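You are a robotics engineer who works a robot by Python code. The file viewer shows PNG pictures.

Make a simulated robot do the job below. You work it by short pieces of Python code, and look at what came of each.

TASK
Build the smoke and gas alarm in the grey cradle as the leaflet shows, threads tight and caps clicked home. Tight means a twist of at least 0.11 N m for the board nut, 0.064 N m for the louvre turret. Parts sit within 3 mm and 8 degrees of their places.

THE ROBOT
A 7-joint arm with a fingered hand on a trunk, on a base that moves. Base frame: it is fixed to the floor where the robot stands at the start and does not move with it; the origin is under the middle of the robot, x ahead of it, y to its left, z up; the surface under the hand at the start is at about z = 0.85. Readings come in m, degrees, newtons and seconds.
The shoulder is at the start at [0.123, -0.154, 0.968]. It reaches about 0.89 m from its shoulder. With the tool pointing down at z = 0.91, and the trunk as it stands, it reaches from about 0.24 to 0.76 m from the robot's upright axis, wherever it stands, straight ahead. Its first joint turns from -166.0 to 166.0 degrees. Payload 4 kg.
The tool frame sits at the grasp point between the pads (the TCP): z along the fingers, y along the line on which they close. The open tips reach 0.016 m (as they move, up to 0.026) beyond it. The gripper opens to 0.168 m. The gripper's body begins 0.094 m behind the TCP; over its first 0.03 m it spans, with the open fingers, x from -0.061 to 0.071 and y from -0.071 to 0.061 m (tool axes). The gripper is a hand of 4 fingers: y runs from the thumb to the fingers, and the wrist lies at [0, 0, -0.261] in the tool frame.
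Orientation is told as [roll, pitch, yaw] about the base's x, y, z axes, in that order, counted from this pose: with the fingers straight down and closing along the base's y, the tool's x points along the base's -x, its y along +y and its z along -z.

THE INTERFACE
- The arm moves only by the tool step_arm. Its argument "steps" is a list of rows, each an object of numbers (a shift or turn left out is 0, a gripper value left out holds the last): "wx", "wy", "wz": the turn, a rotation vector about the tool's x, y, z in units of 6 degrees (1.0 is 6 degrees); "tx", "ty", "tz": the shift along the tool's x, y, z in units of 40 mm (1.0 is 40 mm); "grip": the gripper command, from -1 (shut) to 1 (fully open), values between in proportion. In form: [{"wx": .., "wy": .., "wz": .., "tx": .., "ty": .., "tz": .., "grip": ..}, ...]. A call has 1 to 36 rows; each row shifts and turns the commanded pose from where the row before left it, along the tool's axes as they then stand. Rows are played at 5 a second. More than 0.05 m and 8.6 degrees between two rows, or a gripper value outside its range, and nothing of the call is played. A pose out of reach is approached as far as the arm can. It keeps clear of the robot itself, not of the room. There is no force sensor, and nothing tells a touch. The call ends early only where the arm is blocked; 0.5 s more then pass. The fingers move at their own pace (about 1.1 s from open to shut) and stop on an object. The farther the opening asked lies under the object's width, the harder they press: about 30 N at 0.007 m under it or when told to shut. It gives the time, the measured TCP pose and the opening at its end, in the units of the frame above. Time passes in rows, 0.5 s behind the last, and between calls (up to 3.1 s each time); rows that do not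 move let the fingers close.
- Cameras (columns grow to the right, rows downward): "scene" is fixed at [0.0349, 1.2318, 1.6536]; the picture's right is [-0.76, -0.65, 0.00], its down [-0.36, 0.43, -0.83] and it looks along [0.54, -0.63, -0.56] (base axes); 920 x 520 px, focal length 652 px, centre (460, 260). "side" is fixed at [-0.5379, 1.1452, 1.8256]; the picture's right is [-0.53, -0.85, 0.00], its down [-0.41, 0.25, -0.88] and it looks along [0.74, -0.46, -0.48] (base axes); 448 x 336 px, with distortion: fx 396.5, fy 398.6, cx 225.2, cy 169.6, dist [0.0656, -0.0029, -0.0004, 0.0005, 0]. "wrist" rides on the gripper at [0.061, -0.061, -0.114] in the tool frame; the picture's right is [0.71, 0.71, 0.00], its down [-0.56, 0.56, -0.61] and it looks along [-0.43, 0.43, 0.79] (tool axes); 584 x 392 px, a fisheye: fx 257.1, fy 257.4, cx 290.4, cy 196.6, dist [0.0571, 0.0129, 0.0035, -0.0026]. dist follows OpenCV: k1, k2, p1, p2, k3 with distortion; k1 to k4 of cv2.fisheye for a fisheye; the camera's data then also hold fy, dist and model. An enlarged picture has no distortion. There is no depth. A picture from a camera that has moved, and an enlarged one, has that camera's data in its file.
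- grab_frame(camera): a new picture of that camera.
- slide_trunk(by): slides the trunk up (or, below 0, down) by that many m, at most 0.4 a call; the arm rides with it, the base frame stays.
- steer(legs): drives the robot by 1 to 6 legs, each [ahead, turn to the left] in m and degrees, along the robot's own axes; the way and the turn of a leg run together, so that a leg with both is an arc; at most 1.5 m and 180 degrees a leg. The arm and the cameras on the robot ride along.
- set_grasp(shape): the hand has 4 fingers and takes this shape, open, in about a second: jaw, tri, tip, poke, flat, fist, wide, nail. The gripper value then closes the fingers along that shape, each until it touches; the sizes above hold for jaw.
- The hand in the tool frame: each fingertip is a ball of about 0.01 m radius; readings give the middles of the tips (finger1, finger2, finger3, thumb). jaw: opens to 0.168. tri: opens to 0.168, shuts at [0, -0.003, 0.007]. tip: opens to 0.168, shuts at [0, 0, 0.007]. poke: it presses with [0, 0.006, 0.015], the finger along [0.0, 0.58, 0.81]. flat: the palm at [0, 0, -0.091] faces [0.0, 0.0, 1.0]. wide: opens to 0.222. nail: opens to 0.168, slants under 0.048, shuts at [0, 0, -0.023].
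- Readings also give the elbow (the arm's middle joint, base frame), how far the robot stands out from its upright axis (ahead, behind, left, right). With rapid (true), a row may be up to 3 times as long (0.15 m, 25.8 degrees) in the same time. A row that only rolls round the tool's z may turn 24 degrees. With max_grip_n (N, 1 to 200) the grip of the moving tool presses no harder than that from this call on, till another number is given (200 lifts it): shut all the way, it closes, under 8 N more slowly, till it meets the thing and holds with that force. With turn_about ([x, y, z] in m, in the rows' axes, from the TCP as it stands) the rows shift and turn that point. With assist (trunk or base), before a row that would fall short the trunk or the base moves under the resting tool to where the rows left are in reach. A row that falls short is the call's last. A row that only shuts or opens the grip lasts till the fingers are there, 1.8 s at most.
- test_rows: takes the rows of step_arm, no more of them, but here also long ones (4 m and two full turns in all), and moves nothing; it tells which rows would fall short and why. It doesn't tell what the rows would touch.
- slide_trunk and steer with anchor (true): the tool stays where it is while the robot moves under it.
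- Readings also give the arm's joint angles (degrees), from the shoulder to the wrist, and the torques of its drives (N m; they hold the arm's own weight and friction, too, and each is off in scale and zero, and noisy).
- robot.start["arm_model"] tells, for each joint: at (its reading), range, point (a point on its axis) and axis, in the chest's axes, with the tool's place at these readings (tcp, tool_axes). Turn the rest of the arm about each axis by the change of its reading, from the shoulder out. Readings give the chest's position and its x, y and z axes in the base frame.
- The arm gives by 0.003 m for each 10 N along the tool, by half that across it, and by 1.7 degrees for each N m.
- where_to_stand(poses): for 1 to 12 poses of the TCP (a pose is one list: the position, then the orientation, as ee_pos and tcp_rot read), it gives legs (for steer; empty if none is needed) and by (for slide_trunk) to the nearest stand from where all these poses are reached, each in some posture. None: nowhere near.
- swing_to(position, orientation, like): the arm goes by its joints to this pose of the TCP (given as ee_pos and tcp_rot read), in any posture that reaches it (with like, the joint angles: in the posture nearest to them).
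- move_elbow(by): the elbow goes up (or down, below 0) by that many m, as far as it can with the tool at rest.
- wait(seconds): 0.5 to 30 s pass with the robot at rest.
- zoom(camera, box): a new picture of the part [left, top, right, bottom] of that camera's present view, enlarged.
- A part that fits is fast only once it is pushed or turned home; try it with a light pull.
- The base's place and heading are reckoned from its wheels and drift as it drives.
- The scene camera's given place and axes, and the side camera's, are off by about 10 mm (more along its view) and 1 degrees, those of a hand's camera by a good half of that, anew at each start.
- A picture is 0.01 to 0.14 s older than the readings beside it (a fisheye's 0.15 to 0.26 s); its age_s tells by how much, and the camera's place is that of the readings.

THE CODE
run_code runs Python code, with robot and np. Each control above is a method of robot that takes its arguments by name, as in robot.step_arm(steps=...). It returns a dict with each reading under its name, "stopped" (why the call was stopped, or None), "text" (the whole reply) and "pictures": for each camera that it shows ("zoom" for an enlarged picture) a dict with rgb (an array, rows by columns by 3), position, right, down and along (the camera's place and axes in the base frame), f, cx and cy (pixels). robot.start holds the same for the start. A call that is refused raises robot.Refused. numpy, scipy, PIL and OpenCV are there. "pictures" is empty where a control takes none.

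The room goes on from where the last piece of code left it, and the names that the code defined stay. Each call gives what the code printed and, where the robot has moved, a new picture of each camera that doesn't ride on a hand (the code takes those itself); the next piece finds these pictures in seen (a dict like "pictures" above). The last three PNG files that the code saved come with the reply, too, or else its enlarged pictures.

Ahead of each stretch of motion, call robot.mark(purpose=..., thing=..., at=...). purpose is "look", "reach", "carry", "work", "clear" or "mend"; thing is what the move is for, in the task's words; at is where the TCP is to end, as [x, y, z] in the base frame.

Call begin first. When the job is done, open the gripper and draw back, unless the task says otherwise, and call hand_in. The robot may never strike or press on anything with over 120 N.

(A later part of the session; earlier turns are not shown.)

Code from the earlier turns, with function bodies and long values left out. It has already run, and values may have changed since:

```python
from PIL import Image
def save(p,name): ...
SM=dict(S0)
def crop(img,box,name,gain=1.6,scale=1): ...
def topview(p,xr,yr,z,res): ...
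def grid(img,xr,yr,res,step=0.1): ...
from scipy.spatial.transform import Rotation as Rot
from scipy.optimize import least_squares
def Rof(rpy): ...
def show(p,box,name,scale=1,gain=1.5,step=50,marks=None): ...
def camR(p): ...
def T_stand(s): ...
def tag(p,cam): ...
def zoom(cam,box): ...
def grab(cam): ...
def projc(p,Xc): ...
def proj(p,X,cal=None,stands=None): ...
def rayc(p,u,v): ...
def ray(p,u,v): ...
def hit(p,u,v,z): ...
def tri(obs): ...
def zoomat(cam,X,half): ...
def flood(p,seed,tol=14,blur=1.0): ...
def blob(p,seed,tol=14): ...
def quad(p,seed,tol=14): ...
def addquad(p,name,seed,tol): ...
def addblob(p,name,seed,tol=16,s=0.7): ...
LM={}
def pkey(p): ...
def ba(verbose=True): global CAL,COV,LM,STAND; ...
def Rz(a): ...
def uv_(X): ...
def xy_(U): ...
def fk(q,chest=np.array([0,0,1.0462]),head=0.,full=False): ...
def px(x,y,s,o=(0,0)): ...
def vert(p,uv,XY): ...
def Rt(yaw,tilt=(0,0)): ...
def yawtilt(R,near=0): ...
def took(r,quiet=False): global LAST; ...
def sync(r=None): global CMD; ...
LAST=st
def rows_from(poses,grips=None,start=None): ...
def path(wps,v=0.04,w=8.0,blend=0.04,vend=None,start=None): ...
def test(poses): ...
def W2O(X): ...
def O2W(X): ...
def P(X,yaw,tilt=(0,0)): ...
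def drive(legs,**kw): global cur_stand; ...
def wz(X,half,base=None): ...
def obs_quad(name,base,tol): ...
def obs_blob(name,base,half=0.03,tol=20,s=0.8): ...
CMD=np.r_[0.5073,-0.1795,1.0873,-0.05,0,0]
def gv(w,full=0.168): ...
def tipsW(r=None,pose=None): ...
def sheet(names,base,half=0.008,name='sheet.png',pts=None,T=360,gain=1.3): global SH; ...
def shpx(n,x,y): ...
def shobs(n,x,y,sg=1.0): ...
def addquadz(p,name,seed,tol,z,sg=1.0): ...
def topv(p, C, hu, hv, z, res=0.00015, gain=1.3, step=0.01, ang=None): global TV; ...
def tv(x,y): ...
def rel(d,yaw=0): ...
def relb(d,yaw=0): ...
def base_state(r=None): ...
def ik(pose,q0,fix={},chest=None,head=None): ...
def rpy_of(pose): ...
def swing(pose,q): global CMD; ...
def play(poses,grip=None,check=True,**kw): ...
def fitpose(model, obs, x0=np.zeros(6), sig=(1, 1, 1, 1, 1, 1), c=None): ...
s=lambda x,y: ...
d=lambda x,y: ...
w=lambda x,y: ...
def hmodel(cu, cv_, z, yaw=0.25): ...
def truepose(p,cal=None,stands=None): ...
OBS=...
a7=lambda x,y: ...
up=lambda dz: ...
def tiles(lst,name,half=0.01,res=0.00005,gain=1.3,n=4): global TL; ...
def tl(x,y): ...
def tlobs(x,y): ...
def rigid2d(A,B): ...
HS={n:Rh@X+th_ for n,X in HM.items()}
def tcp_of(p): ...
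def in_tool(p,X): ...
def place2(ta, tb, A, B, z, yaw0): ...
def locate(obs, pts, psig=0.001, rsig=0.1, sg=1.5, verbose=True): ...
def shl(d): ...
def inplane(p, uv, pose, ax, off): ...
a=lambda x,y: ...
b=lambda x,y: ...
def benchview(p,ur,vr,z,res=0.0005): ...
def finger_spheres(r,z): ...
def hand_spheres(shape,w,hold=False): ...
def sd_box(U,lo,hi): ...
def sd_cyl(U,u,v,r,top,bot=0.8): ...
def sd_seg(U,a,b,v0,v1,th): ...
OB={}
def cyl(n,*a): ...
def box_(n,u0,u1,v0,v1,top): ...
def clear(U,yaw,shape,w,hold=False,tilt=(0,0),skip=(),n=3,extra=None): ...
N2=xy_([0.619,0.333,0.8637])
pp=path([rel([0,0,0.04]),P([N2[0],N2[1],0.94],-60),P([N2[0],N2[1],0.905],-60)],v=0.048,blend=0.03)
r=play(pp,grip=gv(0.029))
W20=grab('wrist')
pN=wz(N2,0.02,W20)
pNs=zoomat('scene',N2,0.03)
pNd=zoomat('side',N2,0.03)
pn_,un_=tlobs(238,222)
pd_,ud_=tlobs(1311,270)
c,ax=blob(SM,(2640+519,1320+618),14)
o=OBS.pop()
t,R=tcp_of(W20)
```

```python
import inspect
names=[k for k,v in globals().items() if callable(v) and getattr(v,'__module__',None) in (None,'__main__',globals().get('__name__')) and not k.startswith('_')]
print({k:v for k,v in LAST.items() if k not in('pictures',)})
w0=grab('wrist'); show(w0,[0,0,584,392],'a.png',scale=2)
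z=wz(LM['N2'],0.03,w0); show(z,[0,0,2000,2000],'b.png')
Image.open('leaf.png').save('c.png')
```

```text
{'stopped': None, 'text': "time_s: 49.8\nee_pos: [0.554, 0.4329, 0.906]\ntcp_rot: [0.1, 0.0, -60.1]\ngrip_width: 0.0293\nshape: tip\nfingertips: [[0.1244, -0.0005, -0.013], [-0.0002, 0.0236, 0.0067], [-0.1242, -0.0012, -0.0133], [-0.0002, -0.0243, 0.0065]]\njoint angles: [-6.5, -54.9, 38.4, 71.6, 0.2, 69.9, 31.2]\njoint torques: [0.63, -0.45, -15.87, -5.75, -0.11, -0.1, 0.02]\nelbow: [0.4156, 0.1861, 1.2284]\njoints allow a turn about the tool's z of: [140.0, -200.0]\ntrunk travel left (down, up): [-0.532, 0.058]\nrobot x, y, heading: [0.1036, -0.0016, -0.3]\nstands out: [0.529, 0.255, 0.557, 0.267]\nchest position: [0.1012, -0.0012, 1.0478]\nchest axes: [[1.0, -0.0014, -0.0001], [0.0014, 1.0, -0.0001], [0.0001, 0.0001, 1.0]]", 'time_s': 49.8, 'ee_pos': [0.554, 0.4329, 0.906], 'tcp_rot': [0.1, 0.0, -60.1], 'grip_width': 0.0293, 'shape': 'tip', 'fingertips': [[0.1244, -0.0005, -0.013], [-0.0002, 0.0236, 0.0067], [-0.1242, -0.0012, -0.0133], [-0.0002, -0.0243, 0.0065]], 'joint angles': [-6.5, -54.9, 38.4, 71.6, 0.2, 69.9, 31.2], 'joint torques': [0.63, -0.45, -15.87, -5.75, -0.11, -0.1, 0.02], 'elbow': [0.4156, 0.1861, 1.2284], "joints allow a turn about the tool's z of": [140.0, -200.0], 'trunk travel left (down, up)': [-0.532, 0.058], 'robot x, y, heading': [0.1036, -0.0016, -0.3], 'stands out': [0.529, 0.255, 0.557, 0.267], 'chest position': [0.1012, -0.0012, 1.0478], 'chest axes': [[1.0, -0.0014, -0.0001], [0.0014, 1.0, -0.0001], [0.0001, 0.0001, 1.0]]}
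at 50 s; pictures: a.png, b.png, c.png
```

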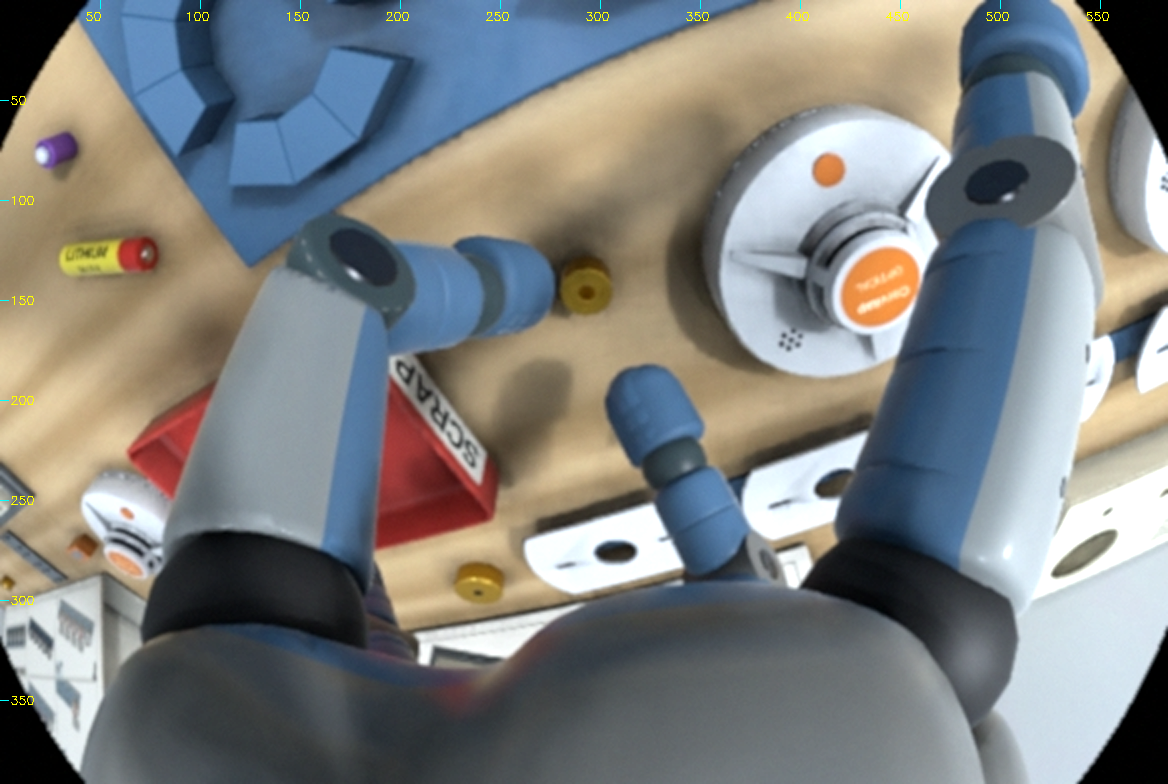

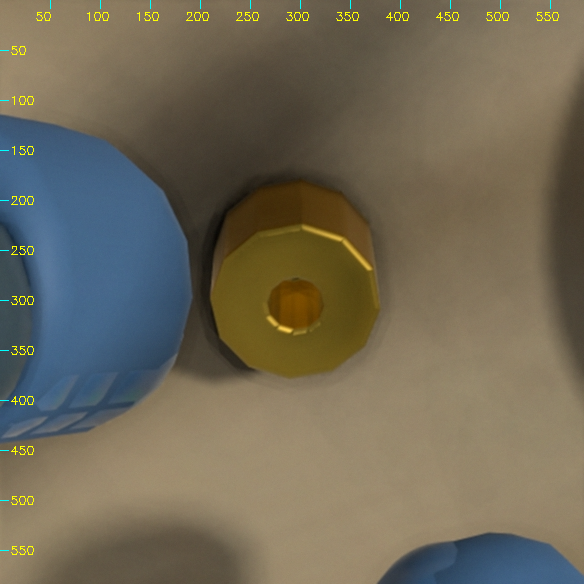

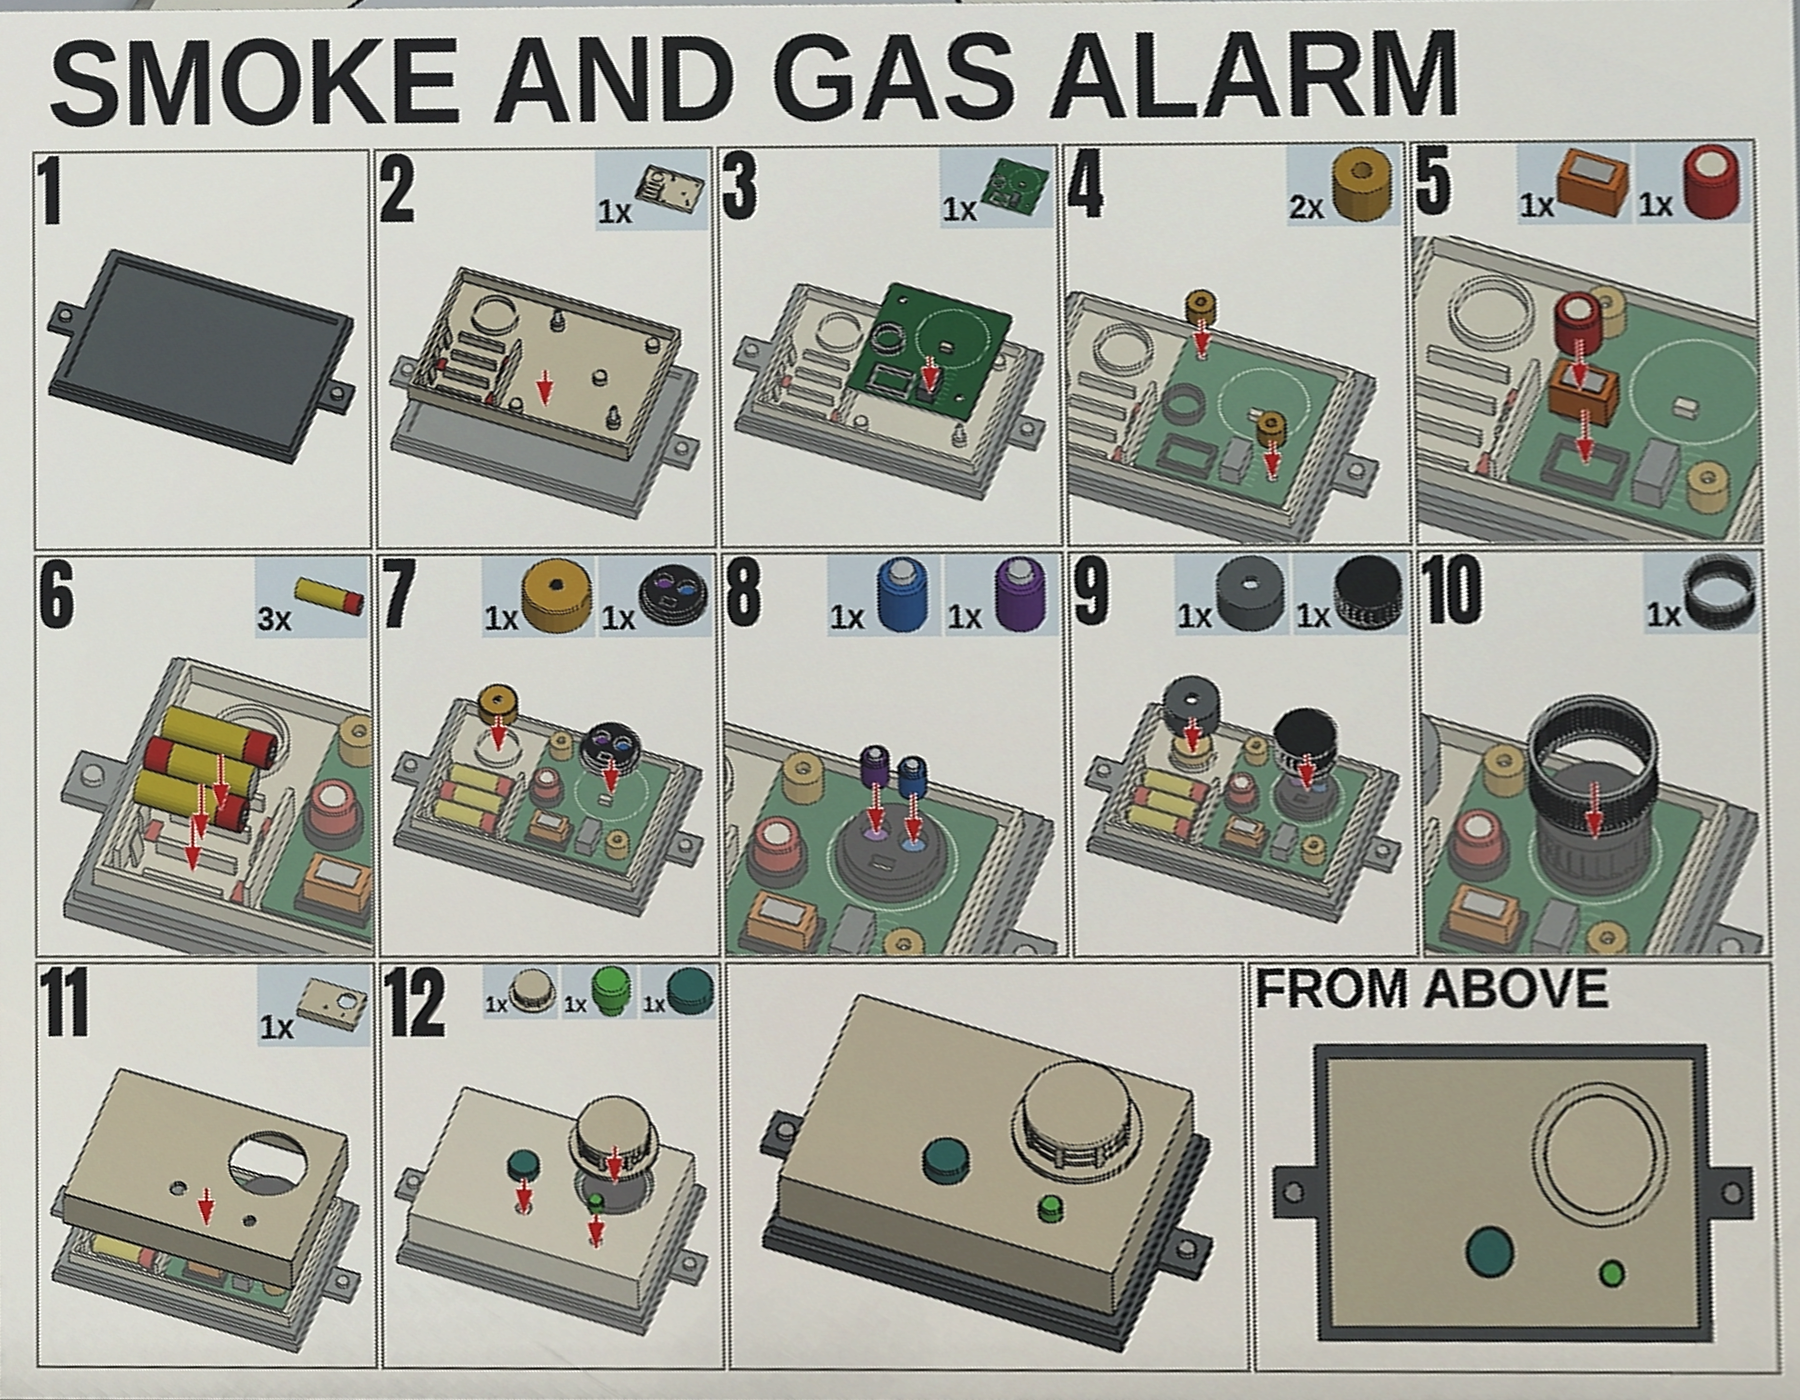

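```python
print(uv_(LM['N2']),uv_(O2W(CMD[:3])),uv_(tcp_of(w0)[0]))
N2=uv_(LM['N2'])
for y in [-56,-58,-60,-62,-64,-66]:
    print(y,clear([N2[0],N2[1],0.8686],y,'tip',0.027,skip=('N2',)),clear([N2[0],N2[1],0.8686],y,'tip',0.014,hold=True,skip=('N2',)))
for z in [0.875,0.885,0.895,0.905,0.915,0.93]:
    print(z,clear([N2[0],N2[1],z],-62,'tip',0.014,hold=True,skip=('N2',)))
print(in_tool(w0,LM['N2']))
```

```text
[0.62039813 0.33450753 0.86384423] [0.6183916  0.33262252 0.905     ] [0.61833194 0.33329879 0.90648582]
-56 [(8.5, 'trayF', 'f39'), (8.8, 'A4', 'f27'), (14.7, 'trayL', 'f37')] [(-11.2, 'trayL', 'f37'), (-2.1, 'trayB', 'f39'), (3.7, 'A4', 'f17')]
-58 [(10.0, 'A4', 'f27'), (12.4, 'trayF', 'f39'), (16.0, 'trayL', 'f37')] [(-9.9, 'trayL', 'f37'), (-2.1, 'trayB', 'f39'), (1.1, 'A4', 'f17')]
-60 [(11.1, 'A4', 'f27'), (16.4, 'trayB', 'f39'), (16.4, 'trayF', 'f39')] [(-8.7, 'trayL', 'f37'), (-2.1, 'trayB', 'f39'), (-1.4, 'A4', 'f18')]
-62 [(8.9, 'A4', 'f18'), (16.4, 'trayB', 'f39'), (18.4, 'trayL', 'f37')] [(-7.6, 'trayL', 'f37'), (-4.4, 'A4', 'f18'), (-2.1, 'trayB', 'f39')]
-64 [(6.4, 'A4', 'f19'), (16.4, 'trayB', 'f39'), (19.2, 'trayL', 'f36')] [(-7.5, 'A4', 'f18'), (-6.6, 'trayL', 'f37'), (-2.1, 'trayB', 'f39')]
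-66 [(3.9, 'A4', 'f19'), (16.4, 'trayB', 'f39'), (17.4, 'A4t', 'f15')] [(-10.5, 'A4', 'f18'), (-5.8, 'trayL', 'f37'), (-2.1, 'trayB', 'f39')]
0.875 [(-4.7, 'trayL', 'f37'), (-1.8, 'A4', 'f18'), (4.3, 'trayB', 'f39')]
0.885 [(-2.2, 'trayL', 'f39'), (3.5, 'A4', 'f19'), (14.3, 'trayB', 'f39')]
0.895 [(4.3, 'trayL', 'f39'), (12.3, 'A4', 'f19'), (23.9, 'A4t', 'f17')]
0.905 [(13.5, 'trayL', 'f39'), (21.8, 'A4', 'f19'), (27.7, 'A4t', 'f19')]
0.915 [(23.1, 'trayL', 'f39'), (31.6, 'A4', 'f19'), (32.4, 'A4t', 'f19')]
0.93 [(37.8, 'trayL', 'f39'), (42.3, 'A4t', 'f19'), (46.4, 'A4', 'f19')]
[0.00045485 0.00228387 0.04264505]
at 50 s; pictures: none, as the robot has not moved
```

```python
Xg=xy_([N2[0],N2[1]-0.0005,0.8683])
robot.mark(purpose='reach',thing='board nut',at=[float(x) for x in W2O(Xg)])
ps=path([P(xy_([N2[0],N2[1]-0.0005,0.890]),-61),P(Xg,-61)],v=0.015,blend=0.01,vend=[.6,.3,.15])
r=play(ps,grip=gv(0.029))
print(r['fingertips'])
w1=grab('wrist'); z=wz(LM['N2'],0.035,w1); show(z,[0,0,2000,2000],'b.png'); show(w1,[0,0,584,392],'a.png',scale=2)
print(uv_(tcp_of(w1)[0]))
```

```text
t 51.2 stopped None ee [0.5558, 0.4344, 0.8699] [-0.1, -0.1, -60.8] w 0.0293 
 q [-6.1, -55.3, 41.8, 73.5, 0.2, 64.7, 32.0] tau [0.19, -0.06, -15.82, -5.75, -0.1, -0.06, -0.05] chest [0.1013, -0.0011, 1.0478]
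 meas-cmd mm [0.3 0.4 1.6] deg [ 0.24 -0.14  0.04]
[[0.1244, -0.0005, -0.013], [-0.0002, 0.0236, 0.0067], [-0.1242, -0.0012, -0.0133], [-0.0002, -0.0243, 0.0065]]
[0.61906169 0.33581278 0.86817605]
at 51 s; pictures: scene, side, b.png, a.png
```

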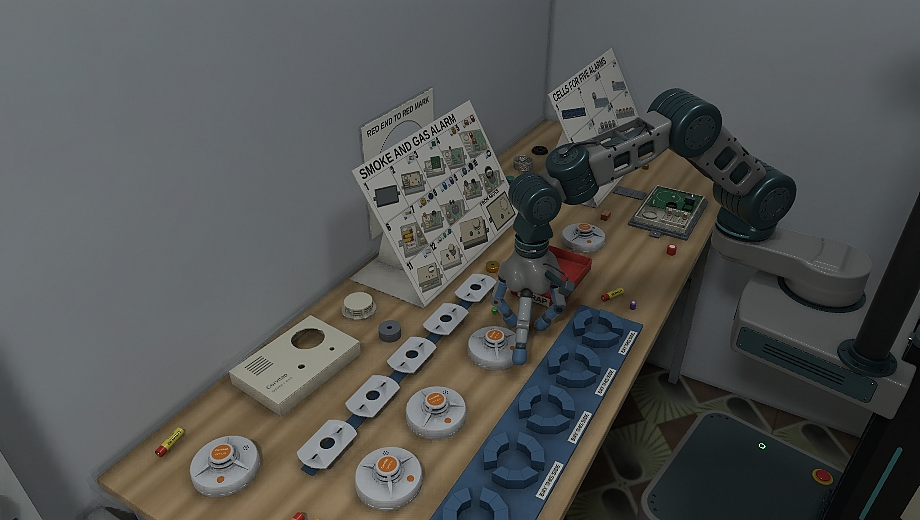

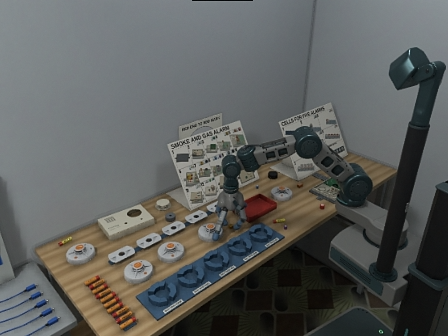

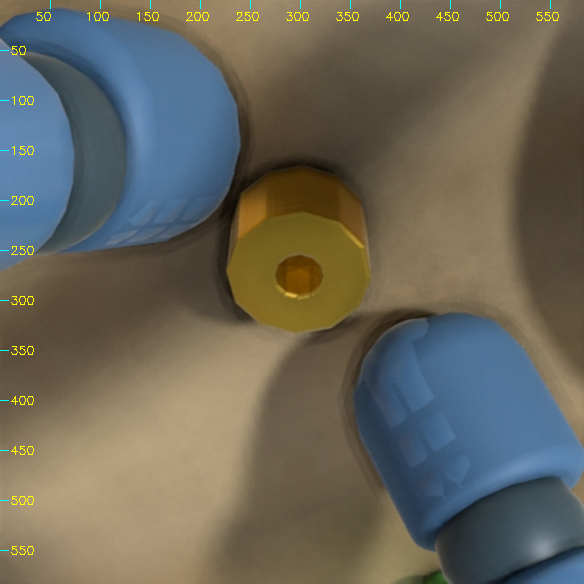

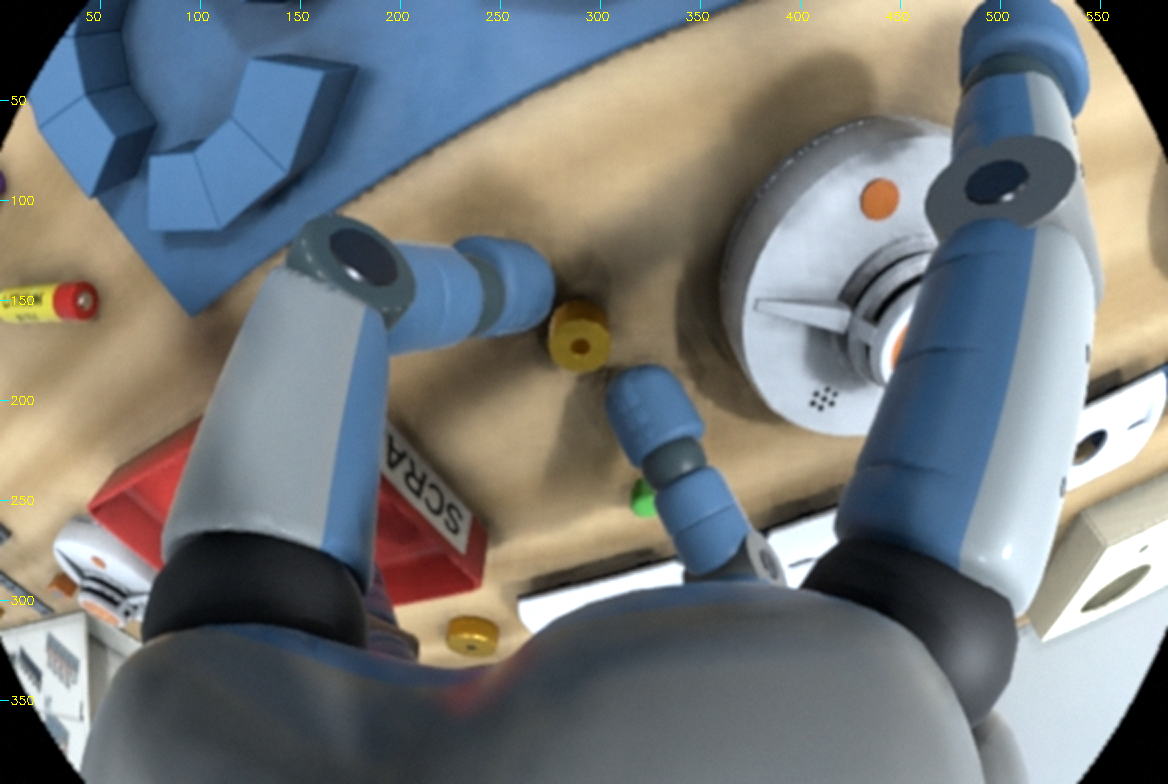

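```python
def ray_tool(p,uv,zt):
    t,R=tcp_of(p); X1=hit(p,uv[0],uv[1],0.9); X0=hit(p,uv[0],uv[1],0.8)
    a=(X1-t)@R; b=(X0-t)@R; s=(zt-a[2])/(b[2]-a[2]); return a+s*(b-a)
print(ray_tool(z,(298.5,275),0.0045)*1000)
robot.mark(purpose='reach',thing='board nut',at=[float(x) for x in CMD[:3]])
p0=rel([0,0,-0.0003])
up_=[p0+np.r_[0,0,dz,0,0,0] for dz in (0.004,0.012,0.024,0.038,0.050,0.056)]
r=play([p0,p0]+up_,grip=[gv(0.029),-1]+[-1]*6,max_grip_n=9)
print(r['fingertips'])
w2=grab('wrist'); show(w2,[0,0,584,392],'a.png',scale=2)
z=wz(O2W(CMD[:3])-[0,0,0.007],0.035,w2); show(z,[0,0,2000,2000],'b.png')
```

```text
[ 0.8506964  -0.92207554  4.5       ]
t 54.1 stopped None ee [0.5547, 0.4339, 0.9244] [0.0, 0.1, -60.7] w 0.0147 
 q [-8.1, -52.8, 36.9, 70.5, 0.2, 72.6, 31.5] tau [-0.28, 0.45, -15.22, -6.33, 0.04, 0.08, -0.05] chest [0.1012, -0.0011, 1.0478]
 meas-cmd mm [-0.8 -0.1  0.4] deg [0.34 0.09 0.05]
[[0.0975, 0.0, 0.0055], [0.0003, 0.017, 0.0056], [-0.1092, 0.0001, 0.0], [0.0002, -0.0139, 0.0058]]
at 54 s; pictures: scene, side, a.png, b.png
```

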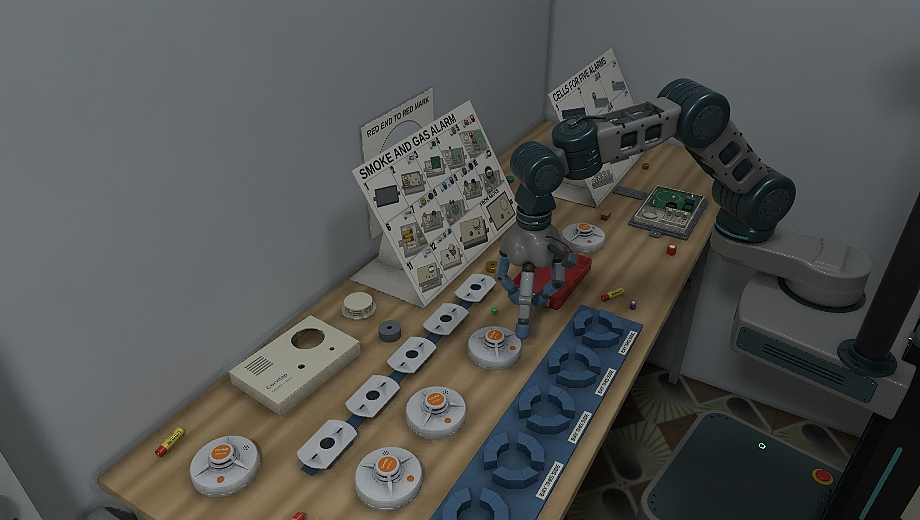

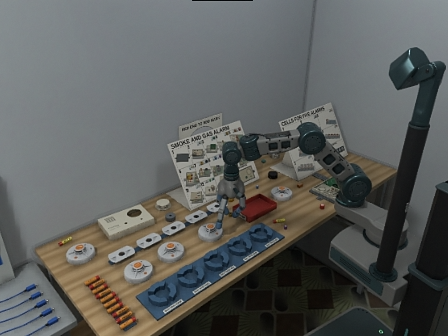

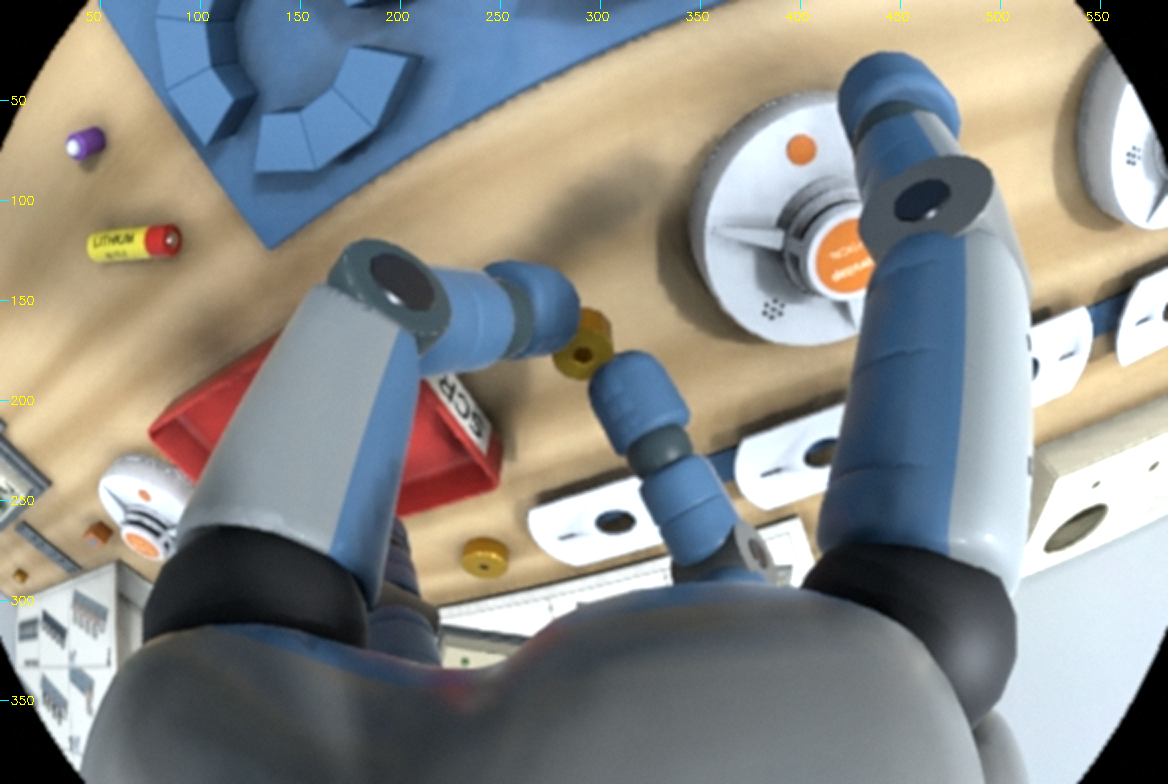

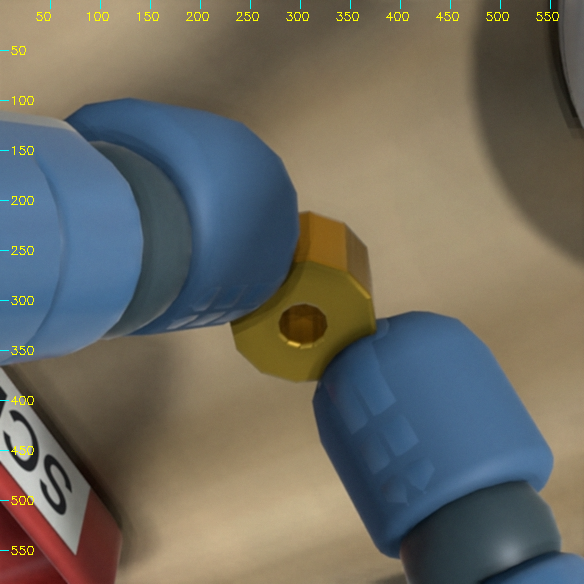

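```python
zz=zoom('wrist',[291-30,173-30,291+30,173+30]); print(zz['rgb'].shape,zz['f'])
show(zz,[0,0,2000,2000],'b.png',scale=2,gain=1.8)
print(ray_tool(z,(303,325),0.0040)*1000)
```

```text
(584, 584, 3) 2178.6
[-0.37473697  1.31151732  4.        ]
at 54 s; pictures: b.png
```

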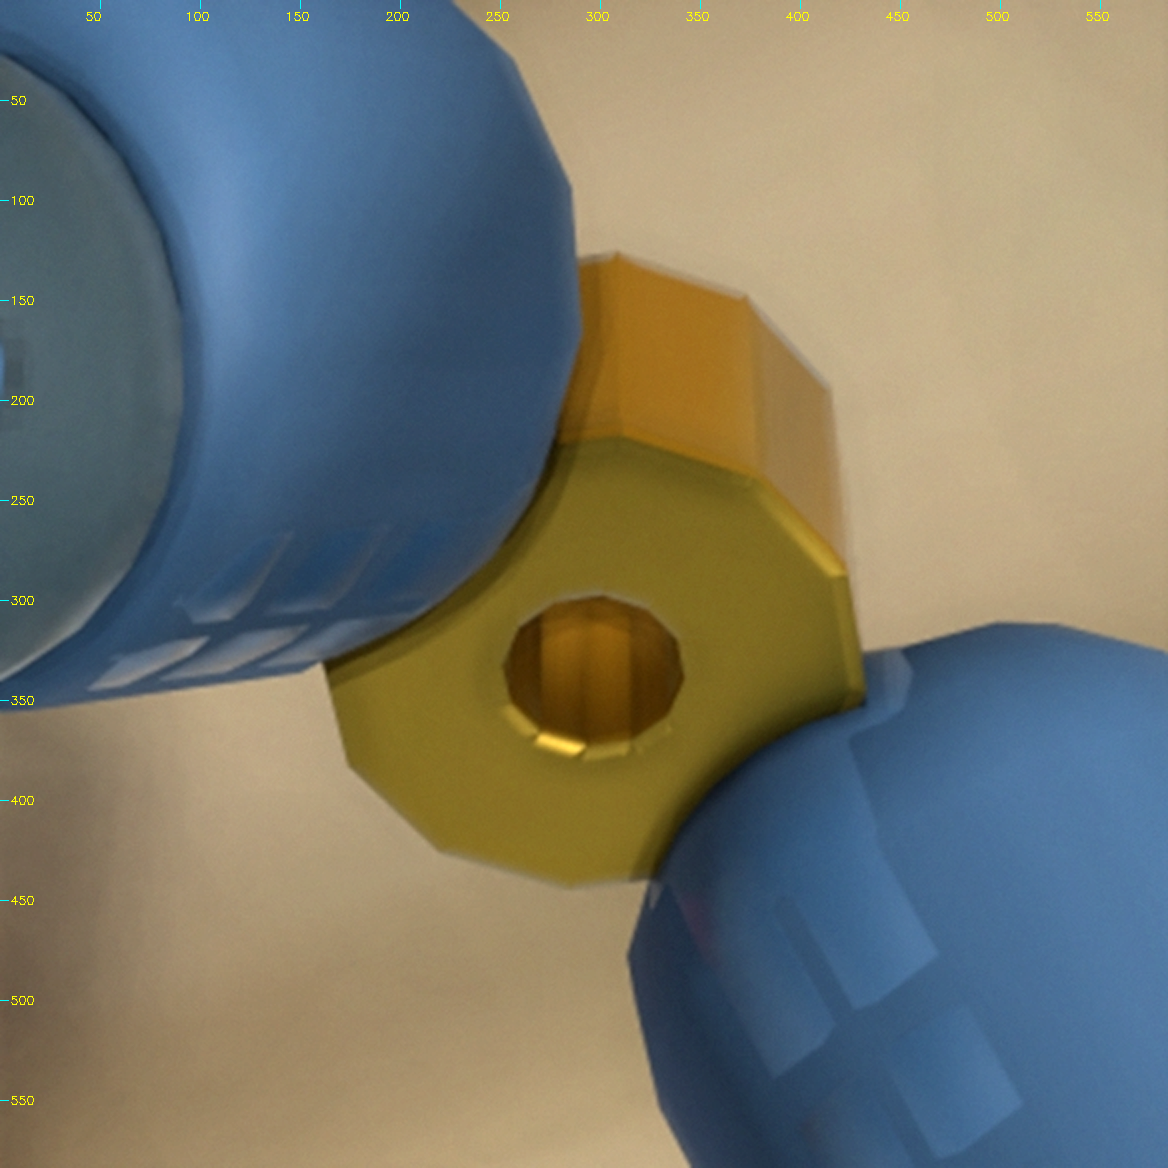

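```python
def proj_tool(p,Xt):
    t,R=tcp_of(p); return proj(p,t+np.asarray(Xt)@R.T)
def fit_prism(p,top,bot,R,h,n=12,x0=(0,0,0.004),ctr=None,free_h=False):
    # top/bot: {k:(px,py)} vertices numbered clockwise in the picture; returns top centre (tool), axis tilt
    best=None
    for ph in np.arange(0,360,15):
        def f(x):
            Rm=Rot.from_rotvec([x[3],x[4],0]).as_matrix(); o=[]
            hh=x[6] if free_h else h
            for D,zz_ in ((top,0),(bot,hh)):
                for k,uv in D.items():
                    a=x[5]+k*2*np.pi/n; o.append(proj_tool(p,x[:3]+Rm@[R*np.cos(a),R*np.sin(a),zz_])-uv)
            if ctr is not None: o.append(proj_tool(p,x[:3])-ctr)
            return np.r_[np.concatenate(o),(x[6]-h)*1e2]
        s=least_squares(f,np.r_[x0,0,0,np.radians(ph),h],x_scale=[1e-3]*3+[.1]*3+[1e-3])
        if np.hypot(*s.x[3:5])<0.7 and (best is None or s.cost<best.cost): best=s
        if best is not None and best.cost<20: break
    x=best.x; print('top centre mm',(x[:3]*1000).round(2),'tilt deg',np.degrees(x[3:5]).round(1),'phase',np.degrees(x[5]).round(1),'h',round(x[6]*1000,2),'rms',np.sqrt(np.mean(best.fun**2)).round(2)); return x
top={0:(618,436),1:(757,478),2:(846,575),3:(864,697),6:(572,887),7:(440,850),8:(348,762)}; bot={0:(618,255),1:(747,298),2:(832,390)}
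top={k:np.array(v)/2 for k,v in top.items()}; bot={k:np.array(v)/2 for k,v in bot.items()}
for R in (0.009,0.0093,0.0095):
    x=fit_prism(zz,top,bot,R,0.012,ctr=np.array([594,672])/2,free_h=True)
# size from the picture on the table
zt=wz.__globals__['w1']
print(np.linalg.norm(hit(zz,0,0,0.8)*0))
```

```text
top centre mm [-0.96  1.85  5.4 ] tilt deg [0.1 0.8] phase -39.8 h 11.68 rms 0.71
top centre mm [-2.83  3.74  9.39] tilt deg [0.1 0.8] phase -39.8 h 12.07 rms 0.71
top centre mm [-4.07  4.99 12.05] tilt deg [0.1 0.8] phase -39.8 h 12.33 rms 0.71
0.0
at 54 s; pictures: none, as the robot has not moved
```

```python
OB.pop('N2',None)
NT=np.array([-0.0006,0.0015,0.0046])
S2=uv_(HS['s2']); print(S2,{k:uv_(v).round(4).tolist() for k,v in HS.items()})
for y in range(-45,-120,-5):
    print(y,clear([S2[0],S2[1],0.8895],y,'tip',0.013,hold=True,skip=('stud2','board')),clear([S2[0],S2[1],0.893],y,'tip',0.013,hold=True,skip=('stud2','board'),n=1))
A=uv_(O2W(CMD[:3])); B=np.array([S2[0],S2[1],0.918])
for s_ in np.linspace(0,1,11):
    U=A+(B-A)*s_; U[2]=0.935
    print(U.round(3),clear(U,-60,'tip',0.013,hold=True,n=2))
```

```text
[ 0.47425429 -0.29059497  0.87025378] {'hFL': [0.4486, -0.3119, 0.8747], 'hFR': [0.4472, -0.1326, 0.8747], 'hNL': [0.5679, -0.3108, 0.8746], 'hNR': [0.5664, -0.1317, 0.8746], 'r1NR': [0.5067, -0.1903, 0.8655], 'r1NL': [0.5065, -0.1931, 0.8644], 'r1FR': [0.4957, -0.1904, 0.8656], 'r2NR': [0.4885, -0.1443, 0.8655], 'r2NL': [0.4885, -0.1497, 0.8655], 'r2FL': [0.4776, -0.1497, 0.8654], 'r2FR': [0.4775, -0.1443, 0.8654], 'r3NR': [0.4709, -0.1905, 0.8655], 'r3NL': [0.4706, -0.1938, 0.8644], 'r3FL': [0.4597, -0.1936, 0.8644], 'r3FR': [0.4601, -0.1907, 0.8654], 's1': [0.5473, -0.2185, 0.8707], 's2': [0.4743, -0.2906, 0.8703], 'b3': [0.51, -0.2664, 0.8705],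 'b4': [0.553, -0.2941, 0.8707], 's1t': [0.5474, -0.2184, 0.8824]}
-45 [(-3.4, 'relay', 'f28'), (1.4, 'wallR', 'th8'), (1.5, 'wallN', 'th8')] [(-1.7, 'relay', 'f28')]
-50 [(-1.6, 'relay', 'f28'), (1.1, 'wallN', 'th8'), (2.2, 'wallR', 'th8')] [(-0.3, 'relay', 'f28')]
-55 [(0.1, 'relay', 'f28'), (0.7, 'wallN', 'th8'), (3.2, 'wallR', 'th8')] [(1.3, 'relay', 'f28')]
-60 [(0.5, 'wallN', 'th8'), (1.8, 'relay', 'f28'), (4.4, 'wallR', 'th8')] [(2.9, 'relay', 'f28')]
-65 [(0.3, 'wallN', 'th8'), (3.5, 'relay', 'f28'), (5.6, 'wallR', 'th8')] [(3.7, 'wallN', 'th8')]
-70 [(0.2, 'wallN', 'th8'), (5.2, 'relay', 'f28'), (7.0, 'wallR', 'th8')] [(3.6, 'wallN', 'th8')]
-75 [(0.1, 'wallN', 'th8'), (6.9, 'relay', 'f28'), (7.3, 'floor', 'f29')] [(3.6, 'wallN', 'th8')]
-80 [(0.1, 'wallN', 'th8'), (7.3, 'floor', 'f29'), (7.3, 'ribs', 'f19')] [(3.6, 'wallN', 'th8')]
-85 [(0.1, 'wallN', 'th8'), (6.8, 'relay', 'th8'), (7.3, 'floor', 'f29')] [(3.6, 'wallN', 'th8')]
-90 [(0.2, 'wallN', 'th8'), (5.1, 'relay', 'th8'), (7.1, 'wallR', 'f28')] [(3.6, 'wallN', 'th8')]
-95 [(0.3, 'wallN', 'th8'), (3.4, 'relay', 'th8'), (5.7, 'wallR', 'f28')] [(3.7, 'wallN', 'th8')]
-100 [(0.5, 'wallN', 'th8'), (1.7, 'relay', 'th8'), (4.5, 'wallR', 'f28')] [(2.7, 'relay', 'th8')]
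-105 [(-0.1, 'relay', 'th8'), (0.7, 'wallN', 'th8'), (3.3, 'wallR', 'f28')] [(1.1, 'relay', 'th8')]
-110 [(-1.8, 'relay', 'th8'), (1.0, 'wallN', 'th8'), (2.3, 'wallR', 'f28')] [(-0.4, 'relay', 'th8')]
-115 [(-3.6, 'relay', 'th8'), (1.5, 'wallN', 'th8'), (1.5, 'wallR', 'f28')] [(-1.9, 'relay', 'th8')]
[0.62  0.334 0.935] [(42.7, 'trayL', 'f39'), (48.0, 'A4t', 'f19')]
[0.606 0.272 0.935] [(42.3, 'trayL', 'th9'), (42.3, 'trayN', 'th9')]
[0.591 0.209 0.935] [(41.9, 'trayN', 'th9'), (47.8, 'trayR', 'f39')]
[0.577 0.147 0.935] [(41.3, 'trayN', 'f29'), (47.9, 'ring0', 'f19')]
[0.562 0.084 0.935] [(35.4, 'A5t', 'f39'), (41.8, 'trayN', 'f29')]
[0.547 0.022 0.935] [(55.3, 'A5', 'f28'), (59.0, 'C1', 'f19')]
[ 0.533 -0.041  0.935] [(44.5, 'wallF', 'f39'), (44.5, 'wallL', 'f39')]
[ 0.518 -0.103  0.935] [(41.5, 'stud1', 'f39'), (46.0, 'bayL', 'th9')]
[ 0.503 -0.166  0.935] [(42.7, 'bayL', 'f29'), (46.0, 'bayR', 'th9')]
[ 0.489 -0.228  0.935] [(38.6, 'csock', 'f29'), (40.8, 'rsock', 'th9')]
[ 0.474 -0.291  0.935] [(36.3, 'relay', 'f29'), (37.7, 'stud2', 'f29')]
at 54 s; pictures: none, as the robot has not moved
```

```python
def tcp_for(Xw,yaw,off,tilt=(0,0)): return np.asarray(Xw,float)-Rt(yaw,tilt)@np.asarray(off)
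s2w=HS['s2'].copy(); s2w[2]=0.8824
NB=NT+[0,0,0.012]
Xh=tcp_for(s2w+[0,0,0.017],-60,NB); print(uv_(Xh))
wp=[P(xy_([0.60,0.26,0.935]),-60),P(xy_([0.49,-0.23,0.935]),-60),P(Xh,-60)]
ps=path(wp,v=0.042,blend=0.06); print(len(ps))
q,e=ik(ps[-1],LAST['joint angles']); print(q.round(0),e)
robot.mark(purpose='carry',thing='board nut',at=[float(x) for x in W2O(tcp_for(s2w-[0,0,0.009],-60,NB))])
r=play(ps); print(r['fingertips'])
w3=grab('wrist'); show(w3,[0,0,584,392],'a.png',scale=2)
z3=wz(s2w+[0,0,0.008],0.03,w3); show(z3,[0,0,2000,2000],'b.png',scale=2,marks=[proj(z3,s2w)])
```

```text
[ 0.47263937 -0.29054982  0.916     ]
18
[ 64. -54.  -1. 125.  -0.  55. -41.] 9.275285706156211e-05
t 58.2 stopped None ee [0.5145, -0.2056, 0.9165] [0.0, 0.0, -59.9] w 0.0146 
 q [69.8, -60.5, 1.7, 122.6, 0.2, 55.7, -39.6] tau [0.09, 0.27, -7.71, -5.72, 0.07, -0.09, -0.06] chest [0.1011, -0.0013, 1.0478]
 meas-cmd mm [-1.3  0.9  0.5] deg [0.14 0.   0.  ]
[[0.0975, 0.0, 0.0055], [0.0003, 0.017, 0.0056], [-0.1089, -0.0004, -0.0012], [0.0002, -0.0139, 0.0058]]
at 58 s; pictures: scene, side, a.png, b.png
```

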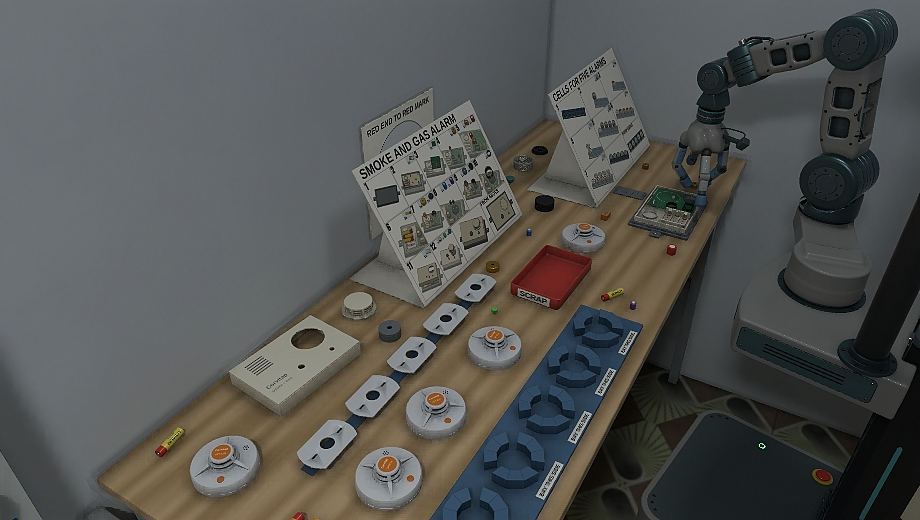

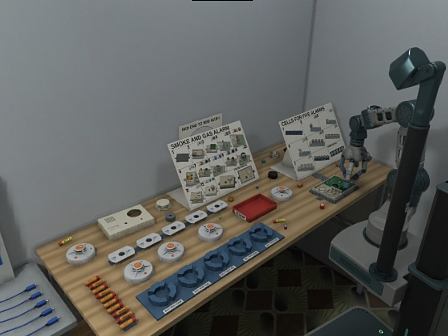

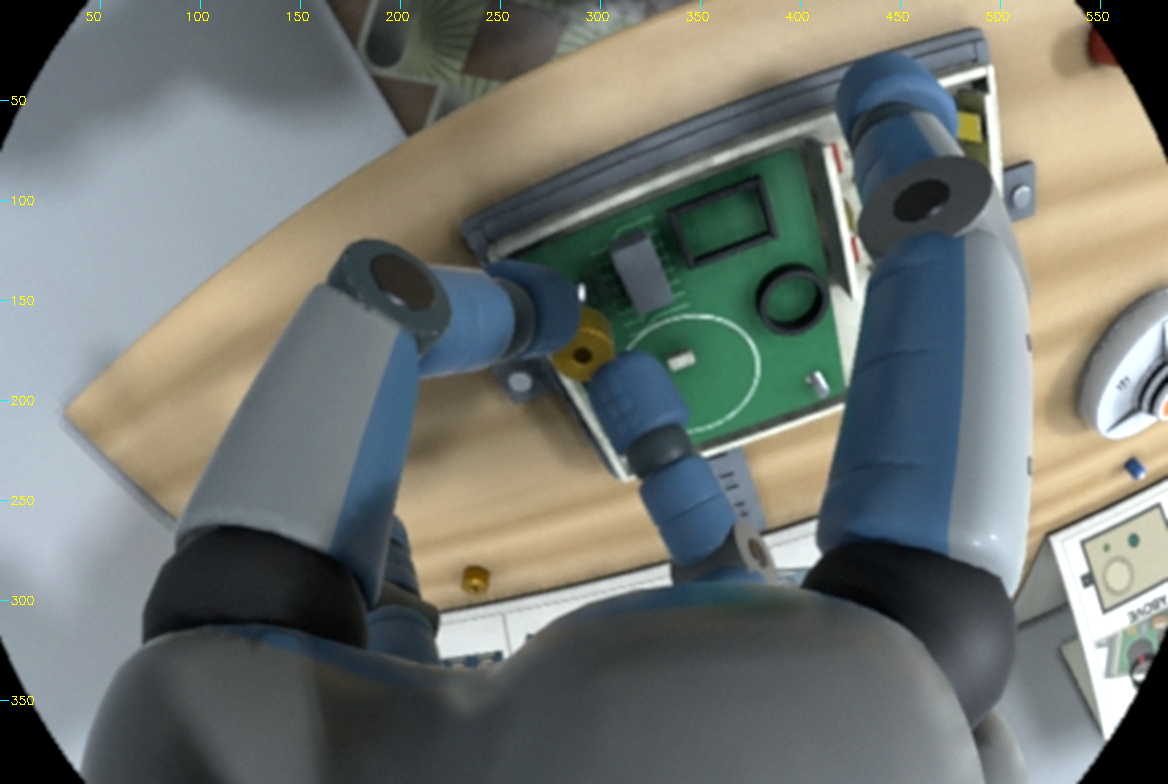

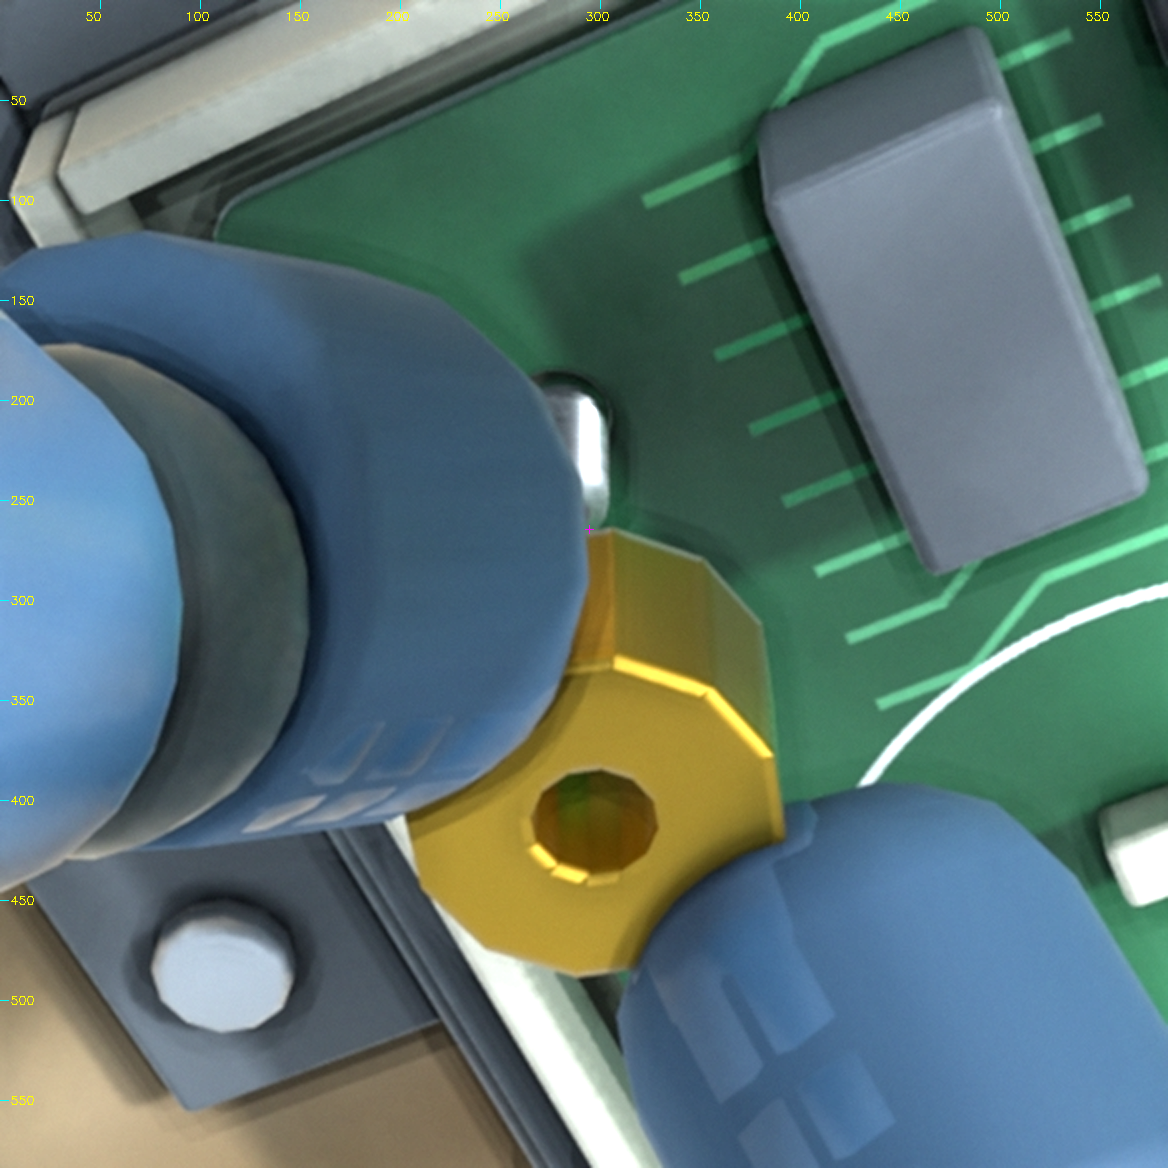

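```python
za=wz(HS['s2']+[0,0,0.006],0.012,w3)
zb=wz(HS['s1t']-[0,0,0.005],0.012,w3)
zc=wz(HS['hFR'],0.012,w3); zd=wz(HS['hNL'],0.012,w3); ze=wz(HS['hFL'],0.012,w3); zf=wz(HS['r3NL'],0.014,w3)
ims=[show(p,[0,0,584,584],None,scale=1,marks=[proj(p,X) for X in XX]) for p,XX in [(za,[np.r_[HS['s2'][:2],0.8723],s2w]),(zb,[np.r_[HS['s1'][:2],0.8723],HS['s1t']]),(zc,[HS['hFR']]),(zd,[HS['hNL']]),(ze,[HS['hFL']]),(zf,[HS['r3NL'],HS['r3FL'],HS['r3FR'],HS['r3NR']])]]
def mosaic(ims,n,name):
    H=max(i.shape[0] for i in ims); W=max(i.shape[1] for i in ims); o=[]
    for i in ims:
        c=np.zeros((H,W,3),np.uint8); c[:i.shape[0],:i.shape[1]]=i; o.append(c)
    while len(o)%n: o.append(o[0]*0)
    Image.fromarray(np.vstack([np.hstack(o[i:i+n]) for i in range(0,len(o),n)])).save(name)
mosaic(ims,3,'a.png'); print([i.shape for i in ims]); print(uv_(tcp_of(w3)[0]))
```

```text
[(584, 584, 3), (584, 584, 3), (584, 584, 3), (584, 584, 3), (584, 584, 3), (584, 584, 3)]
[ 0.47167078 -0.28968809  0.91724579]
at 58 s; pictures: a.png
```

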